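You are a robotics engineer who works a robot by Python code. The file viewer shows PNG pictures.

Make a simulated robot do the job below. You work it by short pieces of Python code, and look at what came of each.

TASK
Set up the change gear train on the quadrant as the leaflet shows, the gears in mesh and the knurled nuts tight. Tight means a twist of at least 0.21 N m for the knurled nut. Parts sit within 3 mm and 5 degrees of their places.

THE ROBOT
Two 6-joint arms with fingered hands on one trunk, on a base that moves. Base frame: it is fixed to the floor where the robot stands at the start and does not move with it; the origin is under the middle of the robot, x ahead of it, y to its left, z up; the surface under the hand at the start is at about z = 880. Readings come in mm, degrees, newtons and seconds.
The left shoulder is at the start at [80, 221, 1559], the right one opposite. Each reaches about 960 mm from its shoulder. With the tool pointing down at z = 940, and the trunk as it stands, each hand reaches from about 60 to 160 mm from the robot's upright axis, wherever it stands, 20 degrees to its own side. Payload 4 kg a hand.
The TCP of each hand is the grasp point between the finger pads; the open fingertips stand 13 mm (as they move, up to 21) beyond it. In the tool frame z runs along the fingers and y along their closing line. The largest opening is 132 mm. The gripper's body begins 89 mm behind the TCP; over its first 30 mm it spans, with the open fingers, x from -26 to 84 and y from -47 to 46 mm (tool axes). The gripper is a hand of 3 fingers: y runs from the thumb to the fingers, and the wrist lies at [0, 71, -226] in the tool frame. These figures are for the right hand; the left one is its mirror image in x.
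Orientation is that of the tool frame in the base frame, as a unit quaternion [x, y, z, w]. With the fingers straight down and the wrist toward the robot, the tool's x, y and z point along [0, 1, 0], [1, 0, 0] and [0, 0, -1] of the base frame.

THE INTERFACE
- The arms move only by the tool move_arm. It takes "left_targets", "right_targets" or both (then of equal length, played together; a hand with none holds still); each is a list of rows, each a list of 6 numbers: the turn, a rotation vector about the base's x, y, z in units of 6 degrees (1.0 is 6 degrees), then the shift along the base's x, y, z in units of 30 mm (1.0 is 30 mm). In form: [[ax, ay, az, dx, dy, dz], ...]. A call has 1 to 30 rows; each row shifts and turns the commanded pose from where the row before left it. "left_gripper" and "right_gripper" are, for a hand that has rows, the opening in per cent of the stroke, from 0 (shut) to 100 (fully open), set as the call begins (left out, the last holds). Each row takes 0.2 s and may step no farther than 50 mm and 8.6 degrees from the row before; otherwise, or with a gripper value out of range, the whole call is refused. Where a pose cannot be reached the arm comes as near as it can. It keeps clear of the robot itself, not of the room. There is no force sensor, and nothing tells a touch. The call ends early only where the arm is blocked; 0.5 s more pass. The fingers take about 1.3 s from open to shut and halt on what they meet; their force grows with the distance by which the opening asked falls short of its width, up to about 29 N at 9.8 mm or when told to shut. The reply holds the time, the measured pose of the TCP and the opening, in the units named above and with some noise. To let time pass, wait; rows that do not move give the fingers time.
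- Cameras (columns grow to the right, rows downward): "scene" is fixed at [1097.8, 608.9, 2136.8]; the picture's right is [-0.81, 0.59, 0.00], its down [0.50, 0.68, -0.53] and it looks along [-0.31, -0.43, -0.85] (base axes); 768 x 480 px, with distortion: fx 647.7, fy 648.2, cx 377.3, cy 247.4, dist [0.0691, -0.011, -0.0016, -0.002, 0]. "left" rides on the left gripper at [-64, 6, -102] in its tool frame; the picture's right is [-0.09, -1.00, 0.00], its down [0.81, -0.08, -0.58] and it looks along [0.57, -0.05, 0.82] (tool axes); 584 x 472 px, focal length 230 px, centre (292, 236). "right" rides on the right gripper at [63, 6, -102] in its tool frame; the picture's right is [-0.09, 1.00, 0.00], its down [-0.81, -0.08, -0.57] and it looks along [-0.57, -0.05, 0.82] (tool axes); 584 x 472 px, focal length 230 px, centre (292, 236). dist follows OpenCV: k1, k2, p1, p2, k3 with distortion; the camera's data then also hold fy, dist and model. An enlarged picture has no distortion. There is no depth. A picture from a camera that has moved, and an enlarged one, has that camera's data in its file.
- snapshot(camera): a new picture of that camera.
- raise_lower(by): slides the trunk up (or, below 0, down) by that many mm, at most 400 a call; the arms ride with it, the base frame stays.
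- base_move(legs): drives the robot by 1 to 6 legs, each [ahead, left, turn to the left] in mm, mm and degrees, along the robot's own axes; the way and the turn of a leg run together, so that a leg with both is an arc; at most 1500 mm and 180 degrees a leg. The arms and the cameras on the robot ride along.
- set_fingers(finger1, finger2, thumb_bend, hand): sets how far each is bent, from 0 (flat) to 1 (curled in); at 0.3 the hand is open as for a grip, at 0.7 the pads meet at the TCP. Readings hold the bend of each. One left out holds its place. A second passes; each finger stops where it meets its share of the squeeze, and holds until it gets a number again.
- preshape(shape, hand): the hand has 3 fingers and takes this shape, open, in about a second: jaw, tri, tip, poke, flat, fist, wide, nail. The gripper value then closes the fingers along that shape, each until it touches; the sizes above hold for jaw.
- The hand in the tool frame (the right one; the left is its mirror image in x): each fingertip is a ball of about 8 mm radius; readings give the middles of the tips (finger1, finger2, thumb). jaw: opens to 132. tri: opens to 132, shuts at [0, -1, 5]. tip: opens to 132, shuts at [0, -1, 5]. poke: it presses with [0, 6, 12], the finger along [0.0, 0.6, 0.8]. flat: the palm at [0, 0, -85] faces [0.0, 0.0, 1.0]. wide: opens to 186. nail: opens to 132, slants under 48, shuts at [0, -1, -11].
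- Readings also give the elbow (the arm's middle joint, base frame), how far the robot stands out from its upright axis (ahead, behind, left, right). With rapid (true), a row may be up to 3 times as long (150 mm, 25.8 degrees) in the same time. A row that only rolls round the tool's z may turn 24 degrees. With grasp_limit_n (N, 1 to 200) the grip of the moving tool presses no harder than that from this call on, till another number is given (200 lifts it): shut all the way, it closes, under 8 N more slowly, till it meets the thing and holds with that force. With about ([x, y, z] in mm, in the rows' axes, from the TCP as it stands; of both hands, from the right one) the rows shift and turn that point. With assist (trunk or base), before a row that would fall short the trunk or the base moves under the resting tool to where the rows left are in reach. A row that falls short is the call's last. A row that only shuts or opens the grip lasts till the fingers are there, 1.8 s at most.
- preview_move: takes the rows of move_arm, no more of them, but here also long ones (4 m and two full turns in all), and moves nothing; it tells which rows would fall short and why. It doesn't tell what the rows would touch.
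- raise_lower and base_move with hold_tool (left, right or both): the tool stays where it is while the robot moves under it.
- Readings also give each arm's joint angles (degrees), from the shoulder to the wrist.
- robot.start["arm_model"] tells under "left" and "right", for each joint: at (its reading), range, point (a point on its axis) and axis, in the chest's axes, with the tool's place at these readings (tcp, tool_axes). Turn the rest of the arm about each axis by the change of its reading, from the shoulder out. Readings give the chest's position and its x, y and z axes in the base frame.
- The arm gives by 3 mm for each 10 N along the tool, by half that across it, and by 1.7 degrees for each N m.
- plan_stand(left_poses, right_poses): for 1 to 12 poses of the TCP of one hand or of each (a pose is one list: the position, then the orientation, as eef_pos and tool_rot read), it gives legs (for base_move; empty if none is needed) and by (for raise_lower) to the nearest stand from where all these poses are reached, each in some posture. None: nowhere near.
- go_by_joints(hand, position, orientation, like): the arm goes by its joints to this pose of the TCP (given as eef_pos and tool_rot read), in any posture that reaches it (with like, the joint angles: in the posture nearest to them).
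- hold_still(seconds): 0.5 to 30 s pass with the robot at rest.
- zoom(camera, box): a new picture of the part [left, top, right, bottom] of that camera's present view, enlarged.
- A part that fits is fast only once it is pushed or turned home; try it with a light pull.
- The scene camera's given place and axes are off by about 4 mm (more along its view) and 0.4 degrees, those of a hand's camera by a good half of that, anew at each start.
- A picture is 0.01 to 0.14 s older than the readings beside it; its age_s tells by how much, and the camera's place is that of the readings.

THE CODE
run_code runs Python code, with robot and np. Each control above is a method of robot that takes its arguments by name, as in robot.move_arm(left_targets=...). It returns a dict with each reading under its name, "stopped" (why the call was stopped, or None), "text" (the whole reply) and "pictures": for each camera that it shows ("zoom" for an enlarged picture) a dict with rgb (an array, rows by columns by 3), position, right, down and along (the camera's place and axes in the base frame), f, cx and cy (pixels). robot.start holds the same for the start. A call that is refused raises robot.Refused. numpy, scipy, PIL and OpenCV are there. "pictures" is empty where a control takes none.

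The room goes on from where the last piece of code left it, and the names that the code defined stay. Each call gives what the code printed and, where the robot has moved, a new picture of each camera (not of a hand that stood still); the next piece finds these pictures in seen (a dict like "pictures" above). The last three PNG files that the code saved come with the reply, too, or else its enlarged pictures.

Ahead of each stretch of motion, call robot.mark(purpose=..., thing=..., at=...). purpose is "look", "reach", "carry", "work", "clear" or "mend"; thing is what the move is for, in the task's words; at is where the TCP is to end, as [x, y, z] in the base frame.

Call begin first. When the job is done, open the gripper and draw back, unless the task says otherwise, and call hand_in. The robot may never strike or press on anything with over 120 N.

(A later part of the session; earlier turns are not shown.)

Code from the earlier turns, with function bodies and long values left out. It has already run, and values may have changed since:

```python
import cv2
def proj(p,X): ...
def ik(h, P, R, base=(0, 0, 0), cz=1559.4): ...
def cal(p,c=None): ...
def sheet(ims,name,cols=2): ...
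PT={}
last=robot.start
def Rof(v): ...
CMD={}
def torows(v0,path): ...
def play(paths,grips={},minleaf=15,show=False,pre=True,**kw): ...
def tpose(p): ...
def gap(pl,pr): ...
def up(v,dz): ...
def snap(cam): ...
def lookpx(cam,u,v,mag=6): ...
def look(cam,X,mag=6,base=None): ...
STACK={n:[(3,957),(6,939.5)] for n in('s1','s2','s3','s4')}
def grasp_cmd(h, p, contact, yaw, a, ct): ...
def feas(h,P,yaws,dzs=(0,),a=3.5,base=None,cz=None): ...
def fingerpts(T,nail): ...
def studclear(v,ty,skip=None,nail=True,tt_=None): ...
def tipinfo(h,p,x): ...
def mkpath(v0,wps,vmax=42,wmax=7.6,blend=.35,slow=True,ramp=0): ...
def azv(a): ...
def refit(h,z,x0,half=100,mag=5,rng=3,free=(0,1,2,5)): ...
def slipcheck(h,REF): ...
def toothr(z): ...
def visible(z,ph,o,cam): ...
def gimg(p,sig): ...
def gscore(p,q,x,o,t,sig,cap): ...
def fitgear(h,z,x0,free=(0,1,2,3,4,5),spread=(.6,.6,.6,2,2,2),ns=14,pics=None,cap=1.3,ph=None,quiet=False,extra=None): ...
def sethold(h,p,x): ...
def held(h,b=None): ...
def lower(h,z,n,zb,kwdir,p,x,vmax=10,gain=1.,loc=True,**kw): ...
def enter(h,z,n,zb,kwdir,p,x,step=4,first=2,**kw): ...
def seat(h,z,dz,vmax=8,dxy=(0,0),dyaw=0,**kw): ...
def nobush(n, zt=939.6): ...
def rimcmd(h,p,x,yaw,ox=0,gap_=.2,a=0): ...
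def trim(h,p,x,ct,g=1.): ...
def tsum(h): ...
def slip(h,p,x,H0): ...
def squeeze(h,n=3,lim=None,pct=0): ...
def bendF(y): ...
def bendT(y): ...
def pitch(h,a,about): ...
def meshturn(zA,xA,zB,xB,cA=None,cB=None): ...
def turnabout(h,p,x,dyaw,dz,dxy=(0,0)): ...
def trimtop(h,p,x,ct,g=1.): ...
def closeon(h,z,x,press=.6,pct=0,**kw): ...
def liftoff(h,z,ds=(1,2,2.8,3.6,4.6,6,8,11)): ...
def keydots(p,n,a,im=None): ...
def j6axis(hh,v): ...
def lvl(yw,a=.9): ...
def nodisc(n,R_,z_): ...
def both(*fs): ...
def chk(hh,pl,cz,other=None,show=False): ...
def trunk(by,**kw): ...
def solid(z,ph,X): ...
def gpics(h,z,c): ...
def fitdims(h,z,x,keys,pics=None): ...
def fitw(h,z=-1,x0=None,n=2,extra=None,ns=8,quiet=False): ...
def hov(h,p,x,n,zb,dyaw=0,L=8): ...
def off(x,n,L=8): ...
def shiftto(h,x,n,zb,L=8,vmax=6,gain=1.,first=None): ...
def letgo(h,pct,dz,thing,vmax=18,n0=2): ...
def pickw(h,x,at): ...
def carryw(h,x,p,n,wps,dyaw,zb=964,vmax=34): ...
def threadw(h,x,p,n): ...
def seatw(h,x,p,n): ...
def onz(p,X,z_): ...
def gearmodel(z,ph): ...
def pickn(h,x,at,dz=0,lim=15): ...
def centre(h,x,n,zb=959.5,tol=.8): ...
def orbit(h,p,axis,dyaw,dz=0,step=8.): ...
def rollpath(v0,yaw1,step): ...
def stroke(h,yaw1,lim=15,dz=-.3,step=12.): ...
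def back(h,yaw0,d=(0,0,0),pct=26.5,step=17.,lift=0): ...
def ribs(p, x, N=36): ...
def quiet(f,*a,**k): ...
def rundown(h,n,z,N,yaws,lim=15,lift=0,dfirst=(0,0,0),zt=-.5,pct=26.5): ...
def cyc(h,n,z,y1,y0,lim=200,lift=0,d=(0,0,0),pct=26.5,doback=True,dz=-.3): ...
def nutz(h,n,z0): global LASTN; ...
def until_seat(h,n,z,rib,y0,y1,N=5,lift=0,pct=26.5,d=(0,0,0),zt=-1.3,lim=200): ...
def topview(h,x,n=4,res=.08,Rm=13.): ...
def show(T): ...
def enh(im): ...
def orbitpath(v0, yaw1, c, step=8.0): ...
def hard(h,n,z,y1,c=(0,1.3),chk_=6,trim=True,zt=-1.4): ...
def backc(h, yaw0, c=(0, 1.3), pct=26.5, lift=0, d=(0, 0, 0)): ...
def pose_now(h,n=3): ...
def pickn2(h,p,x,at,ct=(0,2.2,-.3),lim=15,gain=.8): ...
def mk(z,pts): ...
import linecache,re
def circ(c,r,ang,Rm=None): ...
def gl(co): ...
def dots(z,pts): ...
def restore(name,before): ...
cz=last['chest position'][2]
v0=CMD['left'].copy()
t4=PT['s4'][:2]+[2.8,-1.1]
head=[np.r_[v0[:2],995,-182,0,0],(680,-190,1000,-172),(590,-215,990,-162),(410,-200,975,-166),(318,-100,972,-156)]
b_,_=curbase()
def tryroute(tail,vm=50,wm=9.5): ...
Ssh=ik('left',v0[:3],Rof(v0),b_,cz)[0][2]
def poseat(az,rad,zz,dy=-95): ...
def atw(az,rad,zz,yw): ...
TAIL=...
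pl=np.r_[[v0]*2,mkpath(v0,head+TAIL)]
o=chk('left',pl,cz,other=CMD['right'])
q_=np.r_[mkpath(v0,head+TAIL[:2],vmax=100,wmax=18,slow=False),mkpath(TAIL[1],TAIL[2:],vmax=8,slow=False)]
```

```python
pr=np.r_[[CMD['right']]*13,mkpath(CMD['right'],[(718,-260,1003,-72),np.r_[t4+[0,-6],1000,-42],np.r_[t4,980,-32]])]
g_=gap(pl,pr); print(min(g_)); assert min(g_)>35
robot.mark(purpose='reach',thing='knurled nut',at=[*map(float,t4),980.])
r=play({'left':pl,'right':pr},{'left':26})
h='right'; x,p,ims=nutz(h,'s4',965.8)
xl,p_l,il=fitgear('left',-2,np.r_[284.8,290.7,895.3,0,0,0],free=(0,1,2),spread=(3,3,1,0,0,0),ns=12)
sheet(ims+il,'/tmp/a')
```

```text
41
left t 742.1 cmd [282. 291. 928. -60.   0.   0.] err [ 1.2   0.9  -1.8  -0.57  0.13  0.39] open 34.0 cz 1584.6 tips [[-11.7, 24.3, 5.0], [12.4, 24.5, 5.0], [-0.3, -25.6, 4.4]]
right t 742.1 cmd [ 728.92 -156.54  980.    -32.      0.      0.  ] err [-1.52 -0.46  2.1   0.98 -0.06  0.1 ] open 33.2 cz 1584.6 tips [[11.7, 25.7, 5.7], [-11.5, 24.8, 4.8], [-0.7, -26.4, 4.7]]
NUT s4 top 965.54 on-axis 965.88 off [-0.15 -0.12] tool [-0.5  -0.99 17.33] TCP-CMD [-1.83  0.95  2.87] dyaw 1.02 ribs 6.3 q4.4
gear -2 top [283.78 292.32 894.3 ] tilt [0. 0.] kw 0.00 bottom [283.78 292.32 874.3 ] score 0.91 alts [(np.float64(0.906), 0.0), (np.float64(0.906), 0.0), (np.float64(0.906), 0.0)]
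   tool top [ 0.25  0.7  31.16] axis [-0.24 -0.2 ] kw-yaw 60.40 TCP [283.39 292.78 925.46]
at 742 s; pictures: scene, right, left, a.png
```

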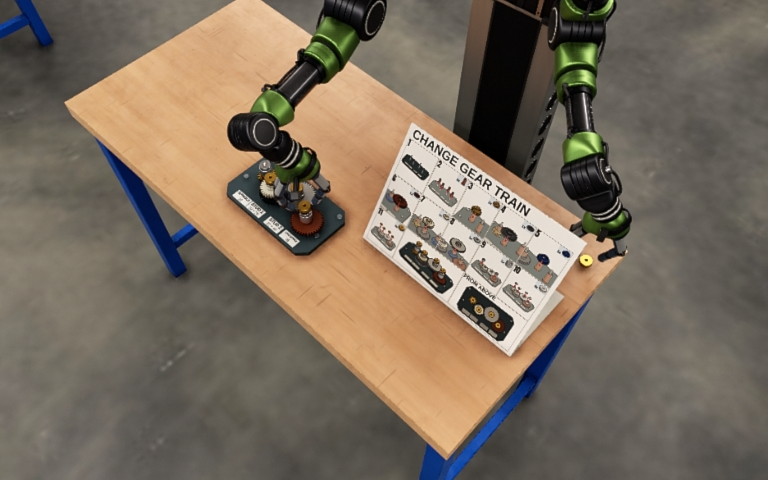

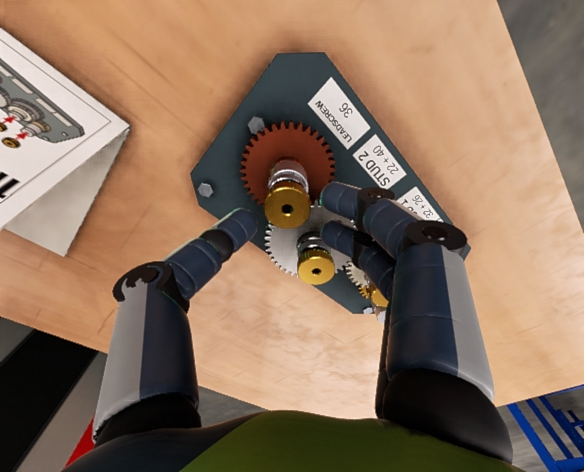

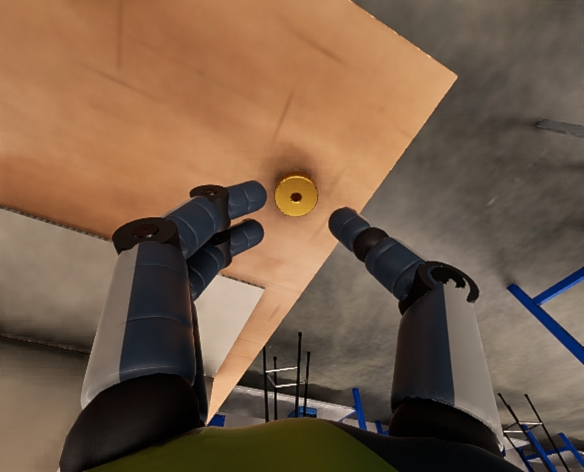

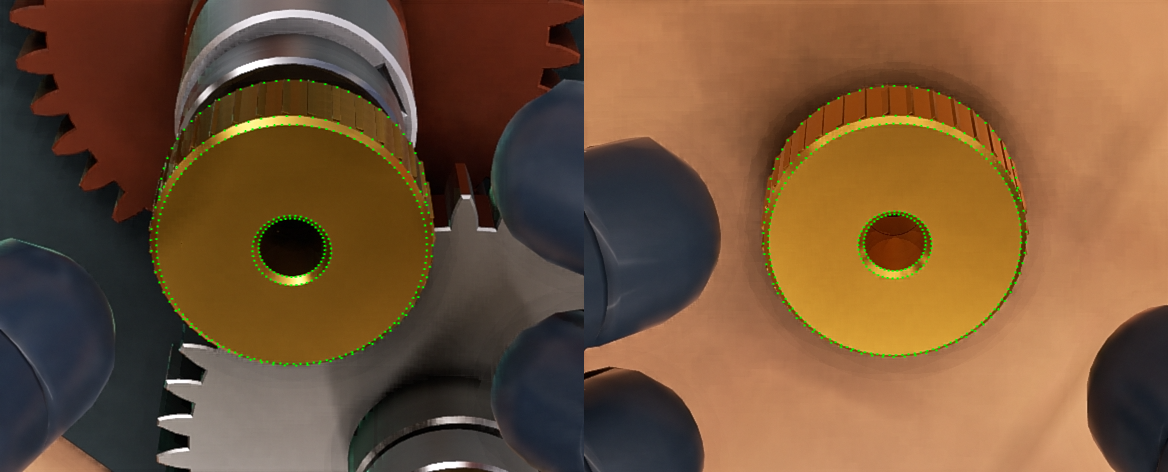

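```python
v1=CMD[h]+[0,-.3,-17.5,0,0,0]
robot.mark(purpose='reach',thing='knurled nut',at=[float(a) for a in v1[:3]])
quiet(play,{h:mkpath(CMD[h],[v1],vmax=9,slow=False)},pre=False)
x,p,ims=nutz(h,'s4',965.8); tipinfo(h,p,x)
robot.mark(purpose='work',thing='knurled nut',at=[*map(float,PT['s4'][:2]),962.])
x,p,ims,df=rundown(h,'s4',x[2],3,(-31,-143),lift=5); sheet(ims,'/tmp/a')
```

```text
NUT s4 top 965.71 on-axis 965.82 off [-0.1  -0.01] tool [-0.46 -1.31 -2.18] TCP-CMD [-1.54  1.1   1.03] dyaw 1.00 ribs 6.5 q4.5
tips below top [8. 7. 7.] radius [29.6 28.4 25.1]
NUT s4 top 965.33 on-axis 965.75 off [-0.01  0.32] tool [-1.16 -0.75 -2.29] TCP-CMD [-2.68  0.34  0.84] dyaw 1.16 ribs 7.3 q4.9
NUT s4 top 965.43 on-axis 965.65 off [-0.06 -0.14] tool [-0.7  -1.22 -1.17] TCP-CMD [-1.45  1.25  2.06] dyaw 1.16 ribs 8.3 q6.0
   stroke 0 t 750.4 drop 0.21 next trim [-0.46  0.41  0.49]
NUT s4 top 965.21 on-axis 965.42 off [0.13 0.23] tool [-1.27 -1.42 -1.46] TCP-CMD [-3.   -0.25  1.87] dyaw 1.40 ribs 8.5 q5.8
NUT s4 top 965.29 on-axis 965.30 off [-0.01 -0.  ] tool [-0.59  0.68 -1.35] TCP-CMD [-2.65  1.83  1.54] dyaw 1.23 ribs 8.5 q5.3
   stroke 1 t 757.9 drop 0.28 next trim [0.19 0.31 0.51]
NUT s4 top 964.73 on-axis 965.15 off [-0.06  0.29] tool [-1.31  0.67 -1.22] TCP-CMD [-1.06  0.66  1.41] dyaw 1.10 ribs 8.0 q6.1
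NUT s4 top 964.89 on-axis 964.77 off [0.09 0.04] tool [-0.01  0.02 -0.19] TCP-CMD [-2.45  0.73  2.1 ] dyaw 1.24 ribs 7.9 q6.1
   stroke 2 t 765.6 drop 0.49 next trim [0 0 0]
at 766 s; pictures: scene, right, a.png
```

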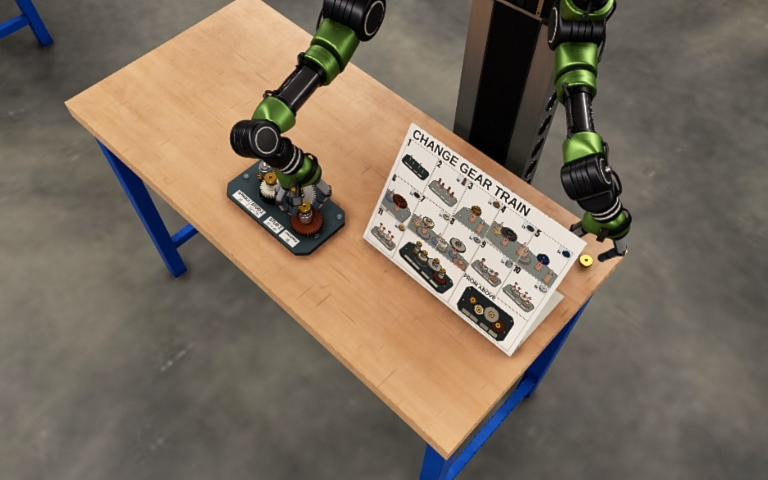

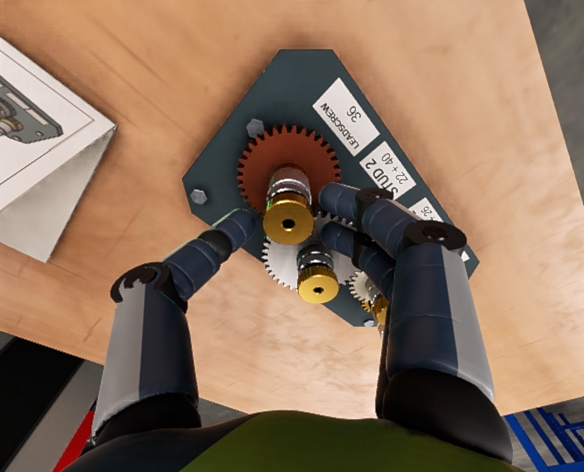

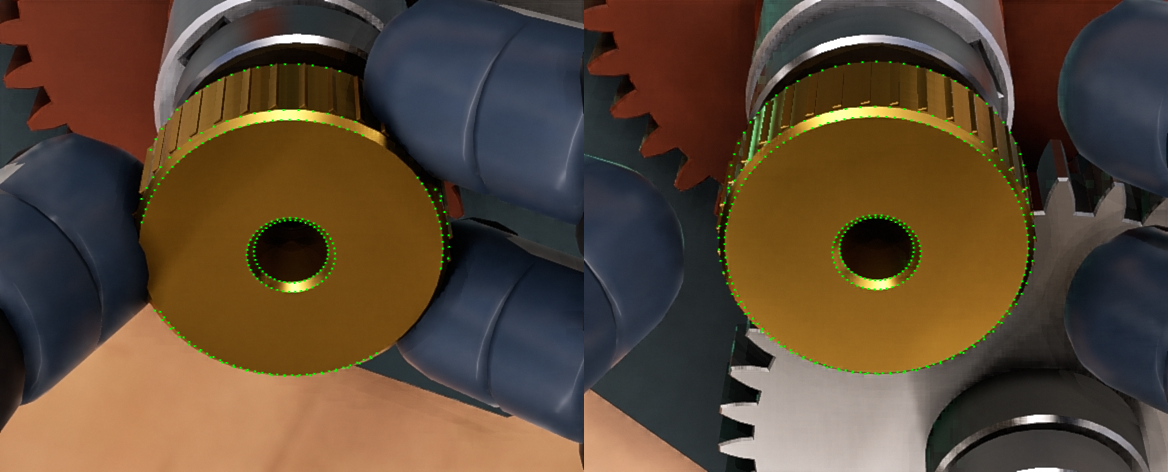

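```python
x,p,ims,df=rundown(h,'s4',x[2],8,(-31,-143),lift=7,dfirst=df); sheet(ims,'/tmp/a')
```

```text
NUT s4 top 964.38 on-axis 964.79 off [-0.2   0.18] tool [-0.23  0.55 -0.67] TCP-CMD [-2.15  1.02  1.41] dyaw 1.25 ribs 8.6 q5.5
NUT s4 top 964.42 on-axis 964.53 off [-0.08 -0.03] tool [-0.45 -1.54 -0.43] TCP-CMD [-1.04  0.27  1.7 ] dyaw 1.11 ribs 9.0 q4.8
   stroke 0 t 773.3 drop 0.31 next trim [-0.64  0.06 -0.  ]
NUT s4 top 964.23 on-axis 964.46 off [0.02 0.18] tool [-0.58 -0.83 -0.68] TCP-CMD [-2.8  -0.12  1.55] dyaw 1.18 ribs 8.9 q5.4
NUT s4 top 964.46 on-axis 964.29 off [0.03 0.11] tool [-0.13  0.81 -0.48] TCP-CMD [-2.49  1.24  1.97] dyaw 1.08 ribs 0.1 q5.2
   stroke 1 t 780.9 drop 0.15 next trim [0 0 0]
NUT s4 top 964.08 on-axis 964.32 off [-0.    0.17] tool [-0.04  0.89 -0.78] TCP-CMD [-1.17  1.3   1.6 ] dyaw 0.96 ribs 9.3 q5.6
NUT s4 top 963.83 on-axis 963.97 off [-0.04 -0.07] tool [0.45 0.66 0.54] TCP-CMD [-2.72  0.48  2.67] dyaw 1.21 ribs 9.9 q6.7
   stroke 2 t 788.1 drop 0.43 next trim [ 0.02 -0.14 -0.57]
NUT s4 top 963.69 on-axis 964.10 off [0.06 0.34] tool [0.35 0.64 0.21] TCP-CMD [-1.53  1.62  2.5 ] dyaw 0.89 ribs 7.1 q6.0
NUT s4 top 963.60 on-axis 963.72 off [-0.07 -0.05] tool [-0.39  0.93 -0.87] TCP-CMD [-2.58  1.49  1.89] dyaw 1.36 ribs 7.6 q6.4
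   stroke 3 t 795.8 drop 0.24 next trim [ 0.1  -0.44  0.27]
NUT s4 top 963.41 on-axis 963.64 off [0.09 0.22] tool [-0.09  0.81 -0.77] TCP-CMD [-1.12  1.4   2.12] dyaw 1.16 ribs 5.7 q5.8
NUT s4 top 963.22 on-axis 963.25 off [-0.01 -0.02] tool [-0.57  0.68 -0.2 ] TCP-CMD [-2.33  2.01  2.22] dyaw 1.18 ribs 6.5 q4.3
   stroke 4 t 803.5 drop 0.44 next trim [0 0 0]
NUT s4 top 962.97 on-axis 963.37 off [-0.01  0.3 ] tool [-0.59  0.85 -0.45] TCP-CMD [-0.98  1.55  2.02] dyaw 1.32 ribs 5.0 q4.9
NUT s4 top 962.94 on-axis 963.08 off [-0.08 -0.05] tool [-0.3   0.45 -1.5 ] TCP-CMD [-2.32  1.62  0.95] dyaw 1.27 ribs 5.9 q5.1
   stroke 5 t 810.9 drop 0.21 next trim [-0.24 -0.16  0.65]
NUT s4 top 962.90 on-axis 962.99 off [0.03 0.08] tool [-0.13 -0.33 -1.15] TCP-CMD [-2.15  0.97  1.55] dyaw 1.54 ribs 4.6 q4.8
NUT s4 top 962.60 on-axis 962.72 off [-0.02 -0.08] tool [1.09 0.12 0.19] TCP-CMD [-2.43  0.39  1.94] dyaw 1.23 ribs 5.5 q6.5
   stroke 6 t 819.9 drop 0.35 next trim [ 0.25  0.36 -0.37]
NUT s4 top 962.45 on-axis 962.67 off [-0.03  0.14] tool [ 0.88  0.38 -1.  ] TCP-CMD [-2.03  2.43  0.9 ] dyaw 1.02 ribs 2.5 q5.0
NUT s4 top 962.27 on-axis 962.26 off [-0.01  0.02] tool [-0.85  0.8   0.69] TCP-CMD [-2.3   2.15  2.77] dyaw 1.28 ribs 2.1 q6.2
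   stroke 7 t 827.3 drop 0.42 next trim [ 0.15 -0.62 -0.72]
at 827 s; pictures: scene, a.png
```

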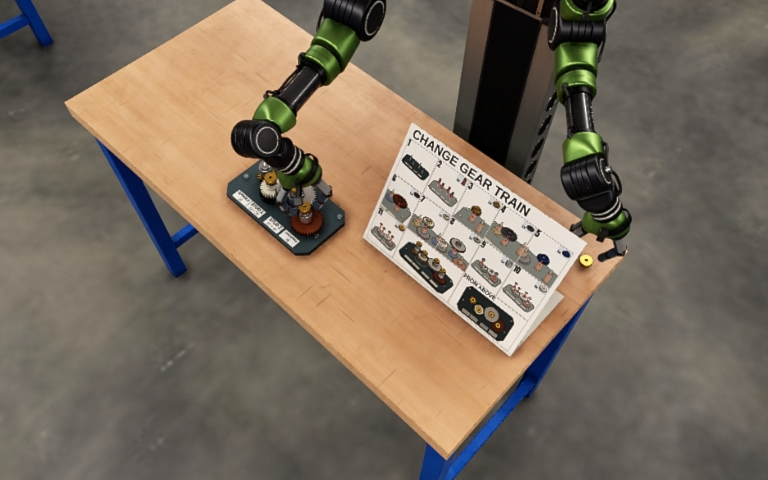

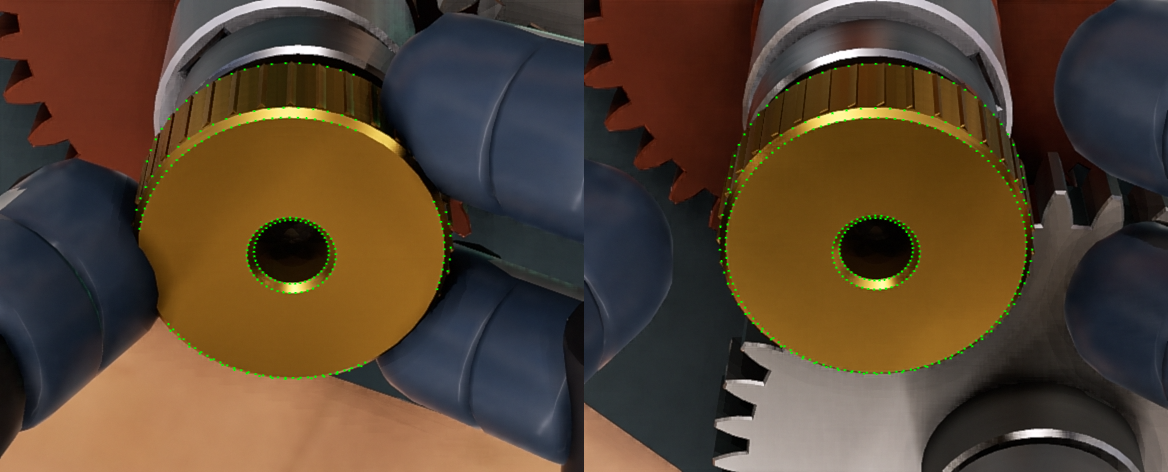

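```python
x,p,ims,fol=hard(h,'s4',x[2],-143,zt=-.6)
if fol>3:
    quiet(backc,h,-31,lift=7)
    x,p,ims,fol=hard(h,'s4',962.1,-143,zt=-.8)
tipinfo(h,p,x); sheet(ims,'/tmp/a')
```

```text
NUT s4 top 962.22 on-axis 962.24 off [-0.02  0.  ] tool [-0.87  0.8   0.73] TCP-CMD [-2.3   2.15  2.77] dyaw 1.29 ribs 2.2 q6.2
trim [-0.67 -0.41 -1.03]
end: open 22.1 [[12.4, 15.7, 4.9], [-11.3, 15.3, 4.1], [0.0, -19.4, 3.0]]
NUT s4 top 962.43 on-axis 962.50 off [0.17 0.2 ] tool [ 0.06  0.42 -1.42] TCP-CMD [-2.98  1.72  1.85] dyaw 1.05 ribs 4.4 q5.7
NUT s4 top 962.12 on-axis 962.16 off [0.04 0.06] tool [-0.01  0.48 -1.45] TCP-CMD [-3.07  1.64  1.52] dyaw 1.27 ribs 8.5 q6.0
nut followed 5.9 of 6
NUT s4 top 961.95 on-axis 961.91 off [-0.02  0.04] tool [ 0.69  0.73 -1.39] TCP-CMD [-2.34  1.21  1.41] dyaw 1.18 ribs 9.1 q4.9
trim [-0.11  0.67  0.59]
end: open 21.5 [[12.2, 15.6, 4.3], [-12.8, 16.2, 6.0], [-0.7, -17.8, 3.9]]
NUT s4 top 962.05 on-axis 962.13 off [0.1  0.15] tool [-0.81  1.16 -0.89] TCP-CMD [-1.81  0.9   1.42] dyaw 1.67 ribs 4.5 q5.7
NUT s4 top 961.82 on-axis 962.17 off [0.06 0.31] tool [-1.47  1.15 -0.55] TCP-CMD [-1.52  0.5   1.52] dyaw 1.73 ribs 0.7 q5.5
nut followed 3.8 of 6
tips below top [4.5 6.7 4.7] radius [19.8 18.9 18.9]
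at 843 s; pictures: scene, right, a.png
```

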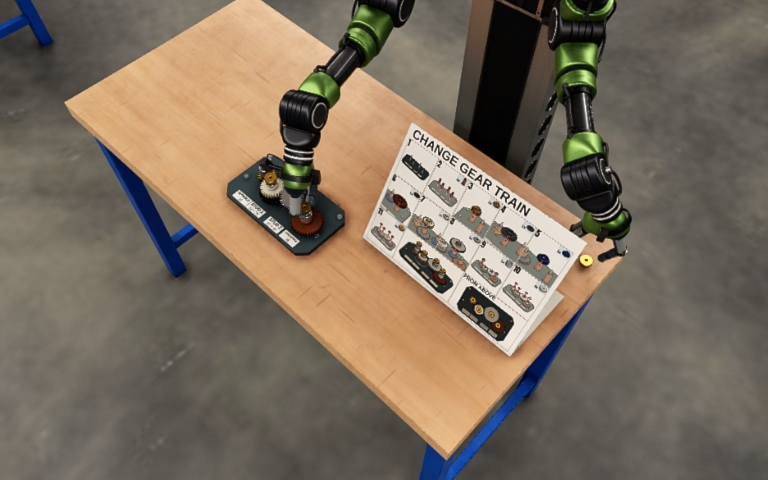

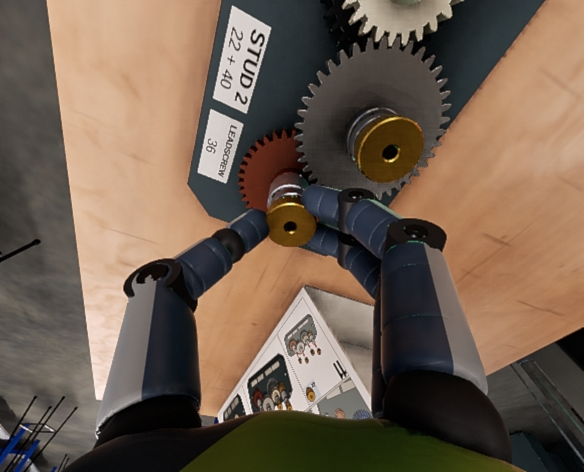

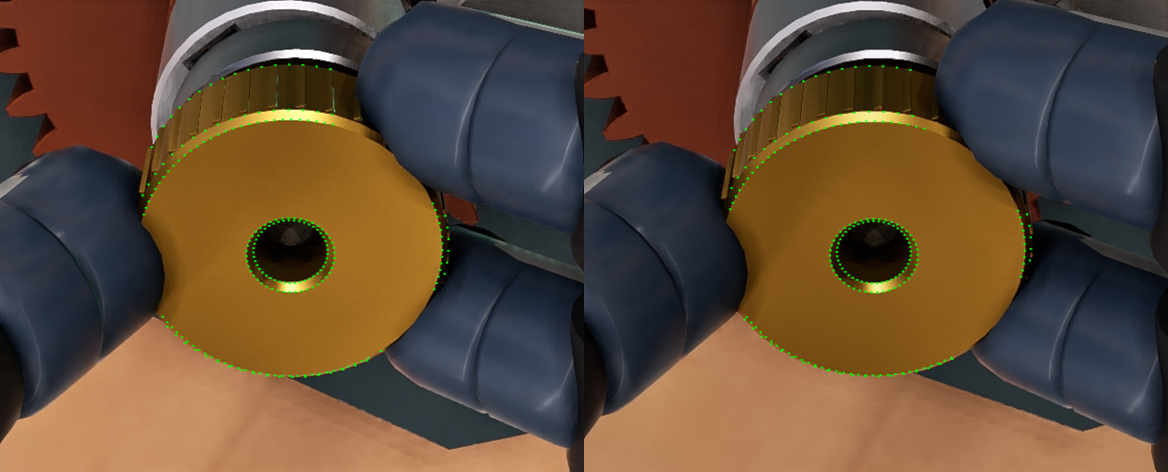

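```python
quiet(backc,h,-31,lift=7)
x,p,ims,fol=hard(h,'s4',962.0,-83,zt=-1.0)
tipinfo(h,p,x); sheet(ims,'/tmp/a')
```

```text
NUT s4 top 961.92 on-axis 961.95 off [-0.   -0.03] tool [-0.02  2.91  0.16] TCP-CMD [-3.75  2.16  2.33] dyaw 1.24 ribs 2.8 q5.0
trim [ 1.11 -0.63 -0.86]
end: open 20.5 [[12.4, 12.2, 4.4], [-12.0, 19.4, 5.0], [0.0, -16.8, 2.9]]
NUT s4 top 962.31 on-axis 962.07 off [0.15 0.07] tool [-4.69  1.47 -1.39] TCP-CMD [1.14 3.47 2.05] dyaw 1.92 ribs 1.0 q3.2
NUT s4 top 962.21 on-axis 962.03 off [0.12 0.04] tool [-5.58  1.51 -1.34] TCP-CMD [2.1  3.15 2.04] dyaw 1.99 ribs 0.5 q3.6
nut followed 0.5 of 6
tips below top [4.5 6.3 4.1] radius [19.4 19.  19.2]
at 851 s; pictures: scene, right, a.png
```

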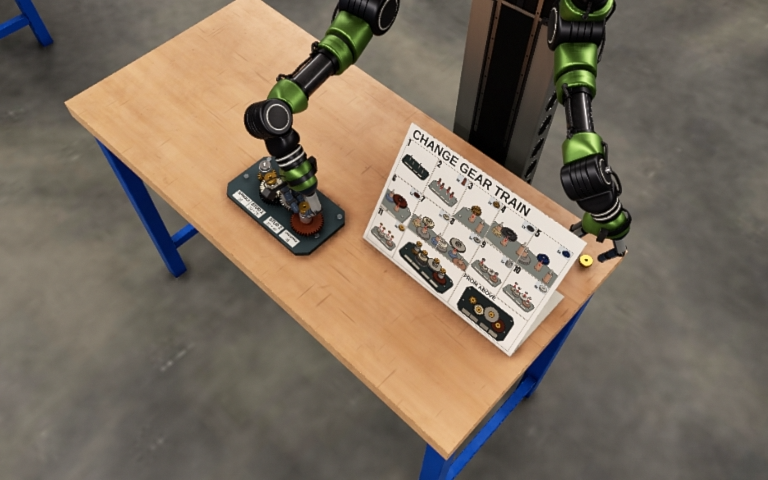

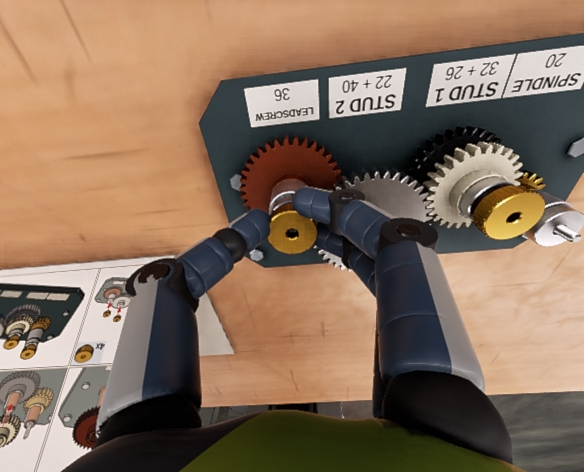

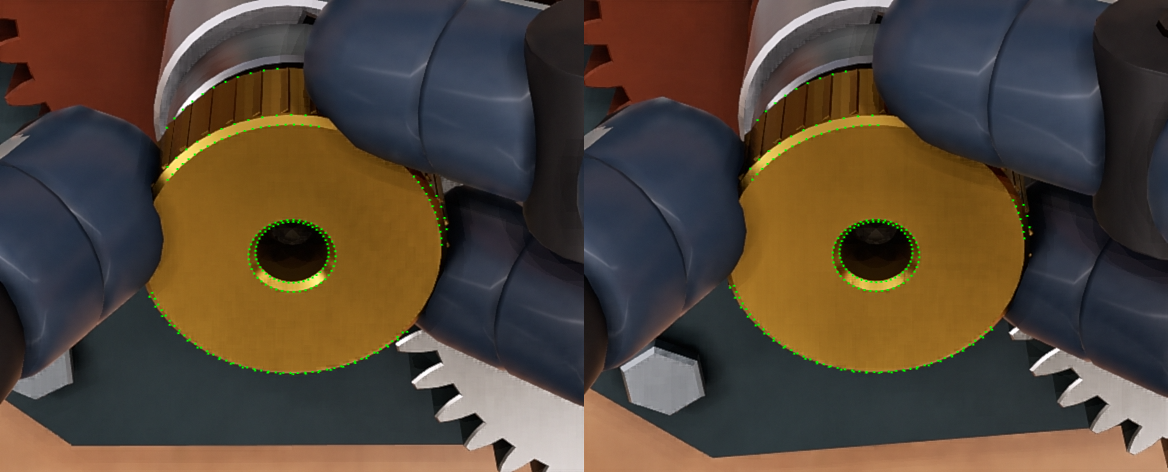

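```python
a_,_=pose_now(h); ja=np.array(last[h+'_joint angles'])
robot.mark(purpose='clear',thing='knurled nut',at=[float(v) for v in CMD[h][:3]+[0,0,2]])
r=play({h:np.array([CMD[h],CMD[h],up(CMD[h],2)])},{h:23.5},pre=False)
c_,_=pose_now(h); jb=np.array(last[h+'_joint angles']); print('spring',(a_-c_).round(2),'twist %.2f'%((a_-c_)[3]/1.7),'joints',ja-jb)
x,p,ims=nutz(h,'s4',962.); sheet(ims,'/tmp/a')
```

```text
right t 852.5 cmd [ 729.43 -156.18  960.88  -83.      0.      0.  ] err [-3.73  1.68  1.62  1.38  0.1   0.24] open 29.5 cz 1584.0 tips [[11.8, 18.0, 4.4], [-11.9, 22.5, 4.7], [-0.2, -22.2, 2.4]]
spring [ 4.52  2.02 -2.21  0.69  0.16 -0.77] twist 0.41 joints [ 0.   0.2  0.  -0.5  0.1  0.5 -1.2]
NUT s4 top 962.19 on-axis 961.99 off [0.12 0.1 ] tool [-0.79  0.18  0.95] TCP-CMD [-2.42  1.13  2.25] dyaw 1.30 ribs 2.1 q5.1
at 852 s; pictures: scene, right, a.png
```

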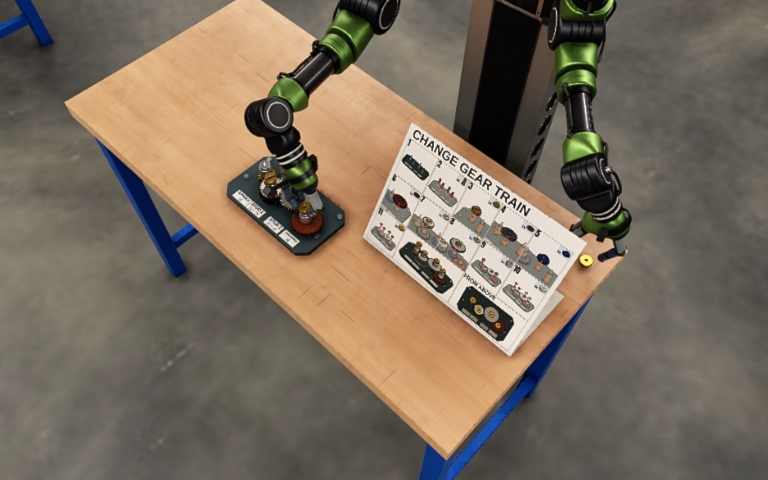

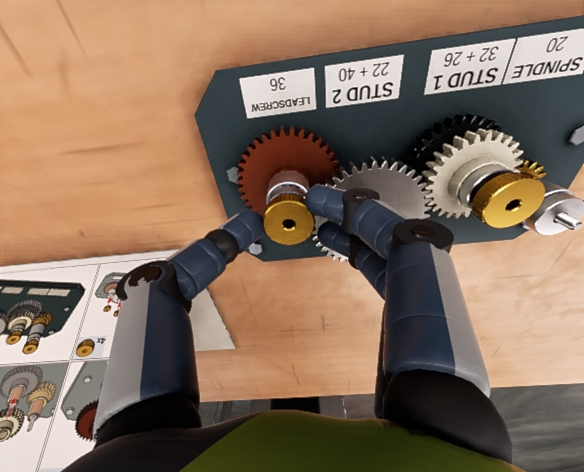

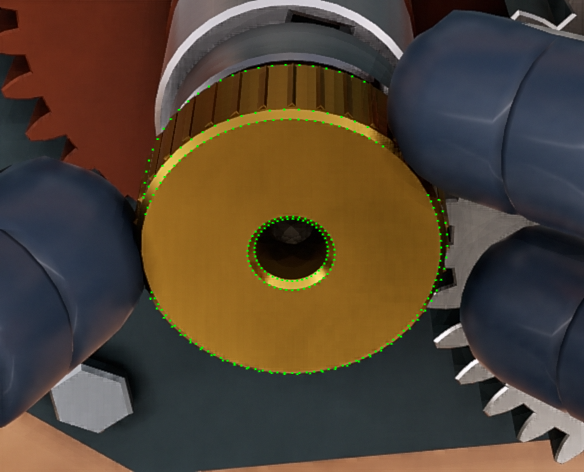

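```python
STACK['s4'].append((14,962.))
cz=last['chest position'][2]
for c2 in (1555,1545,1535,1525,1510):
    print('cz',c2)
    feas('left',[*PT['s1'][:2],964],range(-150,-215,-8),dzs=(0,18),a=0,cz=c2)
    feas('right',[*(PT['s1'][:2]+[2.5,-.9]),960],list(range(-40,-75,-6))+list(range(-150,-185,-6)),dzs=(0,),a=0,cz=c2)
print('top'); feas('right',[*(PT['s1'][:2]+[2.5,-.9]),960],list(range(-40,-75,-6))+list(range(-150,-185,-6)),dzs=(0,),a=0,cz=1585)
print('closed',[(y,studclear(np.r_[PT['s1'][:2],961,y,0,0],16.5,skip='s1',nail=False,tt_=18.5)['s2']) for y in range(-46,-210,-8)])
for zz in (961,968,972): print('open',zz,[(studclear(np.r_[PT['s1'][:2],zz,y,0,0],25,skip='s1',nail=False,tt_=26.5)['s2']) for y in range(-46,-210,-8)])
```

```text
cz 1555
z+0  -150:-- -158:-- -166:-- -174:m24/l102 -182:m30/l88 -190:m31/l79 -198:m18/l72 -206:m5/l66 -214:m-7/l63
z+18  -150:-- -158:m15/l136 -166:m27/l108 -174:m33/l94 -182:m37/l84 -190:m28/l76 -198:m17/l70 -206:m4/l65 -214:m-7/l62
z+0  -40:m-6/l234 -46:m-3/l232 -52:m-1/l231 -58:m1/l231 -64:m4/l231 -70:m7/l231 -150:m23/l237 -156:m15/l234 -162:m7/l229 -168:m0/l223 -174:m-6/l218 -180:m1/l213
cz 1545
z+0  -150:-- -158:-- -166:m22/l106 -174:m29/l89 -182:m34/l78 -190:m30/l69 -198:m17/l63 -206:m4/l58 -214:m-7/l54
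z+18  -150:-- -158:m24/l114 -166:m31/l97 -174:m36/l85 -182:m38/l75 -190:m27/l68 -198:m16/l62 -206:m4/l57 -214:m-7/l54
z+0  -40:m-7/l232 -46:m-5/l232 -52:m-2/l231 -58:m0/l231 -64:m3/l231 -70:m6/l231 -150:m22/l236 -156:m15/l234 -162:m7/l228 -168:m0/l223 -174:m-6/l218 -180:m1/l212
cz 1535
z+0  -150:-- -158:m17/l115 -166:m28/l92 -174:m33/l78 -182:m37/l69 -190:m28/l61 -198:m16/l55 -206:m4/l50 -214:m-7/l46
z+18  -150:m18/l124 -158:m29/l101 -166:m35/l87 -174:m39/l76 -182:m37/l68 -190:m26/l61 -198:m15/l55 -206:m3/l50 -214:m-7/l46
z+0  -40:m-9/l230 -46:m-6/l232 -52:m-4/l231 -58:m-1/l231 -64:m1/l231 -70:m5/l231 -150:m21/l236 -156:m14/l233 -162:m6/l228 -168:m0/l223 -174:m-7/l217 -180:m0/l212
cz 1525
z+0  -150:-- -158:m25/l97 -166:m32/l81 -174:m37/l70 -182:m38/l61 -190:m27/l54 -198:m16/l48 -206:m4/l42 -214:m-7/l38
z+18  -150:m25/l107 -158:m33/l90 -166:m38/l79 -174:m42/l69 -182:m36/l61 -190:m25/l54 -198:m14/l48 -206:m3/l44 -214:m-7/l39
z+0  -40:m-10/l229 -46:m-8/l231 -52:m-5/l231 -58:m-2/l231 -64:m0/l231 -70:m3/l231 -150:m21/l235 -156:m14/l233 -162:m6/l228 -168:m-1/l223 -174:m-7/l217 -180:m0/l212
cz 1510
z+0  -150:m23/l98 -158:m32/l80 -166:m37/l69 -174:m41/l59 -182:m36/l51 -190:m26/l44 -198:m15/l38 -206:m3/l33 -214:m-7/l29
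z+18  -150:m31/l89 -158:m37/l77 -166:m42/l68 -174:m44/l59 -182:m34/l52 -190:m24/l46 -198:m14/l40 -206:m3/l35 -214:m-7/l30
z+0  -40:m-12/l227 -46:m-10/l230 -52:m-7/l231 -58:m-4/l231 -64:m-1/l231 -70:m1/l231 -150:m20/l235 -156:m13/l232 -162:m6/l228 -168:m-1/l223 -174:m-7/l217 -180:m0/l212
top
z+0  -40:m-1/l234 -46:m0/l232 -52:m3/l231 -58:m5/l231 -64:m8/l231 -70:m11/l231 -150:m25/l239 -156:m17/l235 -162:m8/l230 -168:m0/l224 -174:m-6/l219 -180:m2/l214
closed [(-46, 22.2), (-54, 18.3), (-62, 14.0), (-70, 10.0), (-78, 6.5), (-86, 3.8), (-94, 2.2), (-102, 1.6), (-110, 1.7), (-118, 2.5), (-126, 4.3), (-134, 7.1), (-142, 10.8), (-150, 14.9), (-158, 19.2), (-166, 22.9), (-174, 25.6), (-182, 25.2), (-190, 22.5), (-198, 19.7), (-206, 17.1)]
open 961 [22.1, 17.9, 13.3, 8.7, 4.2, 0.3, -2.4, -3.9, -3.7, -2.0, 1.0, 5.1, 9.6, 14.3, 18.9, 22.8, 25.9, 28.3, 26.3, 23.2, 19.4]
open 968 [22.1, 18.3, 14.4, 10.5, 6.9, 3.9, 1.8, 0.8, 0.9, 2.2, 4.5, 7.6, 11.3, 15.3, 19.2, 22.9, 26.5, 30.2, 27.1, 23.2, 19.4]
open 972 [22.5, 18.9, 15.3, 11.8, 8.7, 6.1, 4.3, 3.4, 3.5, 4.6, 6.6, 9.3, 12.5, 16.0, 19.6, 23.2, 26.9, 30.5, 27.4, 23.6, 19.8]
at 852 s; pictures: none, as the robot has not moved
```

```python
S_,r_=fingerpts(last['right_fingertips'],False); print(np.c_[S_,r_].round(1))
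bb=snap('right'); P_,R_=tpose(bb); zz_=lookpx('right',205,250,3)
im_=zz_['rgb'].copy(); q_=cal(zz_)
for X,rad in zip(P_+S_@R_.T,r_):
    u_,v_=proj(q_,X); dd=(X-q_['position'])@q_['along']
    if dd>10: cv2.circle(im_,(int(u_),int(v_)),int(q_['f']*rad/dd),(0,255,0),1)
zs_=look('scene',np.r_[PT['s4'][:2],975],6)
sheet([im_,zs_],'/tmp/a')
```

```text
[[ 11.8  18.    4.4   8.8]
 [ 11.8  20.    2.2   8.8]
 [ 11.8  22.    0.1   8.8]
 [ 11.8  24.   -2.1   8.8]
 [ 11.8  26.   -4.3   8.8]
 [ 11.8  28.   -6.5   8.8]
 [ 11.8  30.   -8.6   8.8]
 [ 11.8  32.  -10.8   8.8]
 [ 11.8  34.  -13.    8.8]
 [ 11.8  34.  -13.   11. ]
 [ 11.8  35.4 -17.4  11. ]
 [ 11.8  36.8 -21.8  11. ]
 [ 11.8  38.3 -26.1  11. ]
 [ 11.8  39.7 -30.5  11. ]
 [ 11.8  41.1 -34.9  11. ]
 [ 11.8  42.5 -39.2  11. ]
 [ 11.8  43.9 -43.6  11. ]
 [ 11.8  45.3 -48.   11. ]
 [ 11.8  45.3 -48.   13. ]
 [ 11.8  44.4 -53.9  13. ]
 [ 11.8  43.5 -59.8  13. ]
 [ 11.8  42.6 -65.6  13. ]
 [ 11.8  41.7 -71.5  13. ]
 [ 11.8  40.8 -77.4  13. ]
 [ 11.8  39.8 -83.2  13. ]
 [ 11.8  38.9 -89.1  13. ]
 [ 11.8  38.  -95.   13. ]
 [-11.9  22.5   4.7   8.8]
 [-11.9  24.5   2.5   8.8]
 [-11.9  26.5   0.3   8.8]
 [-11.9  28.5  -1.9   8.8]
 [-11.9  30.5  -4.2   8.8]
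 [-11.9  32.5  -6.4   8.8]
 [-11.9  34.5  -8.6   8.8]
 [-11.9  36.5 -10.8   8.8]
 [-11.9  38.5 -13.    8.8]
 [-11.9  38.5 -13.   11. ]
 [-11.9  39.7 -17.4  11. ]
 [-11.9  40.9 -21.8  11. ]
 [-11.9  42.1 -26.1  11. ]
 [-11.9  43.3 -30.5  11. ]
 [-11.9  44.5 -34.9  11. ]
 [-11.9  45.7 -39.2  11. ]
 [-11.9  46.9 -43.6  11. ]
 [-11.9  48.1 -48.   11. ]
 [-11.9  48.1 -48.   13. ]
 [-11.9  46.9 -53.9  13. ]
 [-11.9  45.6 -59.8  13. ]
 [-11.9  44.3 -65.6  13. ]
 [-11.9  43.1 -71.5  13. ]
 [-11.9  41.8 -77.4  13. ]
 [-11.9  40.5 -83.2  13. ]
 [-11.9  39.3 -89.1  13. ]
 [-11.9  38.  -95.   13. ]
 [ -0.2 -22.2   2.4   8.8]
 [ -0.2 -24.2   0.5   8.8]
 [ -0.2 -26.2  -1.5   8.8]
 [ -0.2 -28.2  -3.4   8.8]
 [ -0.2 -30.2  -5.3   8.8]
 [ -0.2 -32.2  -7.2   8.8]
 [ -0.2 -34.2  -9.2   8.8]
 [ -0.2 -36.2 -11.1   8.8]
 [ -0.2 -38.2 -13.    8.8]
 [ -0.2 -38.2 -13.   11. ]
 [ -0.2 -39.4 -17.4  11. ]
 [ -0.2 -40.6 -21.8  11. ]
 [ -0.2 -41.9 -26.1  11. ]
 [ -0.2 -43.1 -30.5  11. ]
 [ -0.2 -44.3 -34.9  11. ]
 [ -0.2 -45.5 -39.2  11. ]
 [ -0.2 -46.7 -43.6  11. ]
 [ -0.2 -47.9 -48.   11. ]
 [ -0.2 -47.9 -48.   13. ]
 [ -0.2 -46.7 -53.9  13. ]
 [ -0.2 -45.5 -59.8  13. ]
 [ -0.2 -44.2 -65.6  13. ]
 [ -0.2 -43.  -71.5  13. ]
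 [ -0.2 -41.7 -77.4  13. ]
 [ -0.2 -40.5 -83.2  13. ]
 [ -0.2 -39.2 -89.1  13. ]
 [ -0.2 -38.  -95.   13. ]]
at 852 s; pictures: a.png
```

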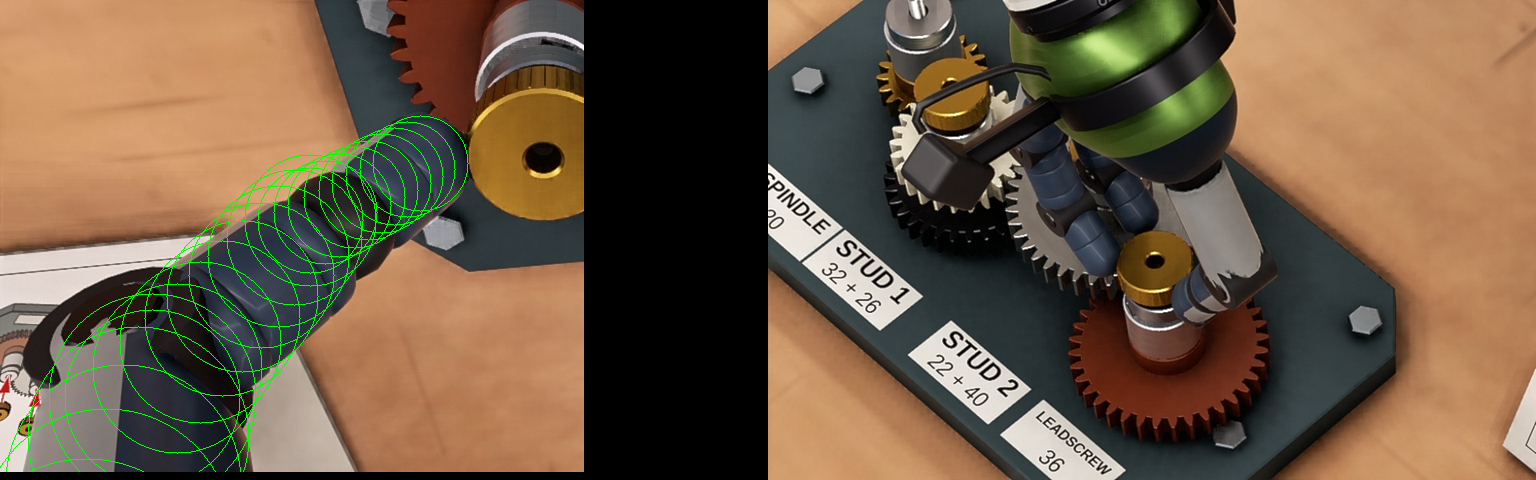

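```python
h='left'
x,p,ims=fitgear(h,-2,np.r_[283.8,292.3,895.,0,0,0],free=(0,1,2),spread=(1.5,1.5,1,0,0,0),ns=8); xn=x
vg=grasp_cmd(h,p,x[:3],-60,0,[-.2,2.0,.3]); print(vg,x)
route=[(326,249,928,-72),(332,217,930,-77),(335,170,938,-86),(312,20,960,-118),(318,-100,975,-156),(410,-200,990,-166),(590,-240,1020,-164),(700,-300,1026,-166),np.r_[PT['s1'][:2],1022,-167]]
q_=mkpath(np.r_[308,272,928,-66,0,0],route)
for park in [(560,-440,1040,-120),(650,-500,1040,-120),(700,-520,1040,-130),(680,-540,1040,-130),(620,-520,1040,-130),(720,-500,1040,-150)]:
    vr=np.r_[park,0,0]
    o=chk('left',q_,cz,other=vr); o2=chk('left',[np.r_[PT['s1'][:2],964,y,0,0] for y in (-167,-182,-197)],1543,other=up(vr,-42))
    print(park,chk('right',[vr],cz)[0],'route gap',min(a[2] for a in o),'at s1',[a[2] for a in o2])
print([(a[0],a[1]) for a in o])
```

```text
gear -2 top [284.25 290.54 894.04] tilt [0. 0.] kw 0.00 bottom [284.25 290.54 874.04] score 0.90 alts [(np.float64(0.898), 0.0), (np.float64(0.898), 0.0), (np.float64(0.898), 0.0)]
   tool top [ 0.14  0.39 30.96] axis [-0.2  -0.21] kw-yaw 60.47 TCP [284.08 290.77 925.  ]
[281.34 292.61 897.34 -60.     0.     0.  ] [284.25 290.54 894.04   0.     0.     0.  ]
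(560, -440, 1040, -120) (14, 301, None, [44.0, -17.0, 122.0, 41.0, -101.0, 101.0]) route gap 42 at s1 [46, 58, 73]
(650, -500, 1040, -120) (13, 293, None, [46.0, -1.0, 107.0, 41.0, -102.0, 100.0]) route gap 48 at s1 [64, 81, 88]
(700, -520, 1040, -130) (20, 295, None, [44.0, 6.0, 99.0, 39.0, -95.0, 108.0]) route gap 56 at s1 [86, 101, 101]
(680, -540, 1040, -130) (18, 299, None, [48.0, 5.0, 101.0, 40.0, -97.0, 105.0]) route gap 58 at s1 [102, 120, 122]
(620, -520, 1040, -130) (15, 294, None, [51.0, -5.0, 111.0, 41.0, -100.0, 104.0]) route gap 43 at s1 [87, 103, 120]
(720, -500, 1040, -150) (34, 288, None, [39.0, 4.0, 102.0, 32.0, -81.0, 128.0]) route gap 47 at s1 [67, 84, 88]
[(38, 29), (36, 33), (33, 43), (30, 54), (29, 66), (27, 75), (24, 81), (21, 85), (20, 86), (20, 86), (21, 87), (23, 87), (25, 77), (27, 63), (29, 66), (31, 74), (32, 54), (34, 46), (35, 57), (37, 78), (39, 93), (42, 88), (47, 92), (42, 111), (33, 127)]
at 852 s; pictures: 4502_zoom.png
```

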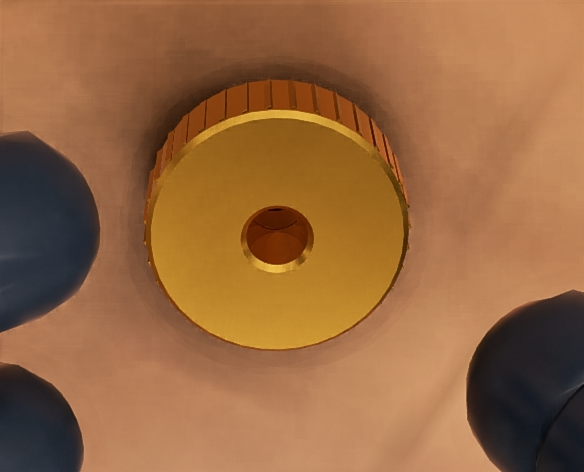

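```python
PARK=np.array([700,-520,1035,-130,0,0.])
pr=np.r_[[up(CMD['right'],1)],mkpath(up(CMD['right'],1),[up(CMD['right'],36),np.r_[727,-200,1012,-90,0,0],PARK])]
pl=mkpath(CMD['left'],[up(vg,14),vg],vmax=9,slow=False)
print(len(pr),len(pl),[studclear(v,23.5,nail=False) for v in pr[:6]]); print([o[0] for o in chk('right',pr,cz)])
robot.mark(purpose='reach',thing='knurled nut',at=[float(a) for a in vg[:3]])
r=play({'left':pl,'right':pr},{'right':26.5},minleaf=10)
h='left'
x,p,ims=fitgear(h,-2,xn,free=(0,1,2),spread=(1.5,1.5,1,0,0,0),ns=8); tipinfo(h,p,x)
sheet(ims,'/tmp/a')
```

```text
12 4 [{'s1': 102.1, 's2': 51.4, 's3': 2.3, 's4': 1.3}, {'s1': 109.4, 's2': 59.4, 's3': 16.1, 's4': 11.1}, {'s1': 98.4, 's2': 52.8, 's3': 31.1, 's4': 31.1}, {'s1': 75.4, 's2': 38.6, 's3': 38.3, 's4': 46.9}, {'s1': 52.0, 's2': 42.1, 's3': 44.0, 's4': 76.1}, {'s1': 49.5, 's2': 44.6, 's3': 68.2, 's4': 107.9}]
[33, 30, 27, 26, 25, 24, 23, 23, 22, 21, 21, 21]
left t 856.2 cmd [281.34 292.61 897.34 -60.     0.     0.  ] err [ 2.06 -0.61 -1.44 -0.57  0.25  0.42] open 34.0 cz 1585.0 tips [[-11.7, 24.3, 5.0], [12.4, 24.5, 5.0], [-0.3, -25.6, 4.4]]
right t 856.2 cmd [ 700. -520. 1035. -130.    0.    0.] err [-5.   -1.3   1.8   1.72 -0.22  0.08] open 34.8 cz 1585.0 tips [[11.8, 24.8, 5.3], [-12.2, 24.6, 6.2], [0.4, -25.8, 4.8]]
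gear -2 top [284.67 290.79 895.46] tilt [0. 0.] kw 0.00 bottom [284.67 290.79 875.46] score 0.93 alts [(np.float64(0.932), 0.0), (np.float64(0.932), 0.0), (np.float64(0.932), 0.0)]
   tool top [0.67 0.71 0.52] axis [-0.12 -0.07] kw-yaw 60.30 TCP [283.73 291.08 895.98]
tips below top [4.5 4.5 3.8] radius [26.6 26.5 26.3]
at 856 s; pictures: scene, right, left, a.png
```

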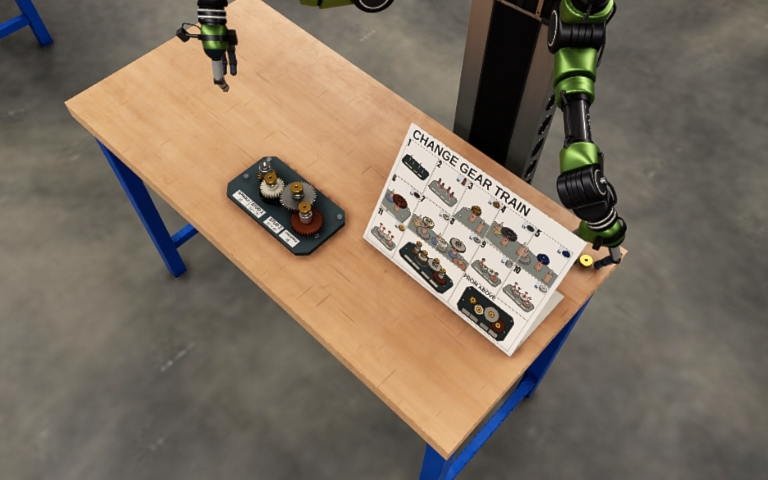

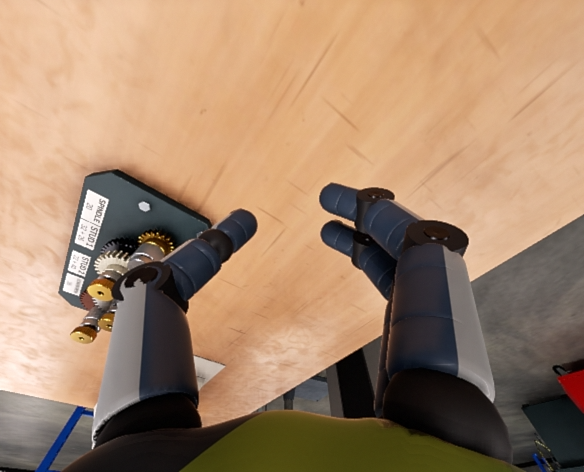

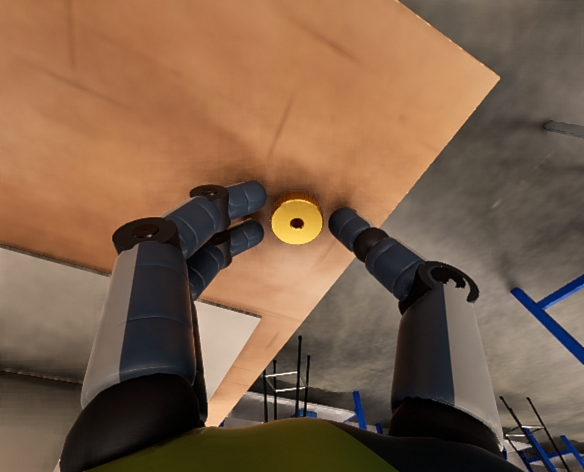

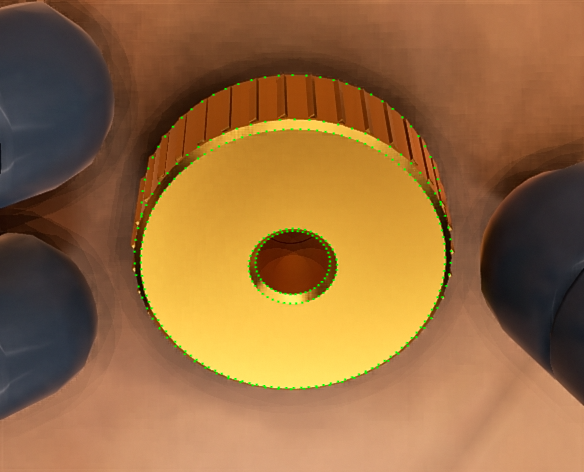

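```python
x,p,ims=pickn2('left',p,x,[*PT['s1'][:2],966],ct=(0,1.8,-.2),gain=.7); sheet(ims,'/tmp/a')
```

```text
trim [ 0.03  0.89 -0.5 ]
left t 857.7 cmd [281.37 293.5  896.84 -60.     0.     0.  ] err [ 2.93 -0.2  -1.24 -0.57  0.13  0.39] open 19.8 cz 1585.0 tips [[-12.7, 18.4, 5.3], [12.7, 18.4, 5.2], [0.1, -17.4, 4.2]]
35.8
gear -2 top [286.35 289.11 895.48] tilt [1.58 1.05] kw 0.00 bottom [285.98 289.66 875.49] score 0.91 alts [(np.float64(0.914), 0.0), (np.float64(0.914), 0.0), (np.float64(0.914), 0.1)]
   tool top [-0.37  3.84 -0.44] axis [0.07 1.77] kw-yaw 60.28 TCP [284.76 292.63 895.05]
tips below top [5.3 5.2 5.3] radius [19.2 19.7 21.1]
left t 859.8 cmd [281.37 293.5  916.84 -60.     0.     0.  ] err [ 2.23  1.1  -2.74 -0.57  0.13  0.39] open 20.1 cz 1585.0 tips [[-11.4, 18.1, 5.5], [12.0, 17.9, 4.2], [0.1, -17.4, 4.2]]
gear -2 top [286.22 292.11 915.91] tilt [1.71 0.45] kw -0.19 bottom [286.06 292.7  895.92] score 0.93 alts [(np.float64(0.933), 0.0), (np.float64(0.932), 0.0), (np.float64(0.932), 0.1)]
   tool top [-0.22  3.5  -0.42] axis [-0.66  1.5 ] kw-yaw 60.27 TCP [284.68 295.26 915.5 ]
tips below top [5.4 4.4 5.2] radius [18.5 18.9 20.8]
slip [ 0.15 -0.34  0.02] [-0.27  0.73  0.01] sum 35.4 20.1
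at 860 s; pictures: scene, left, a.png
```

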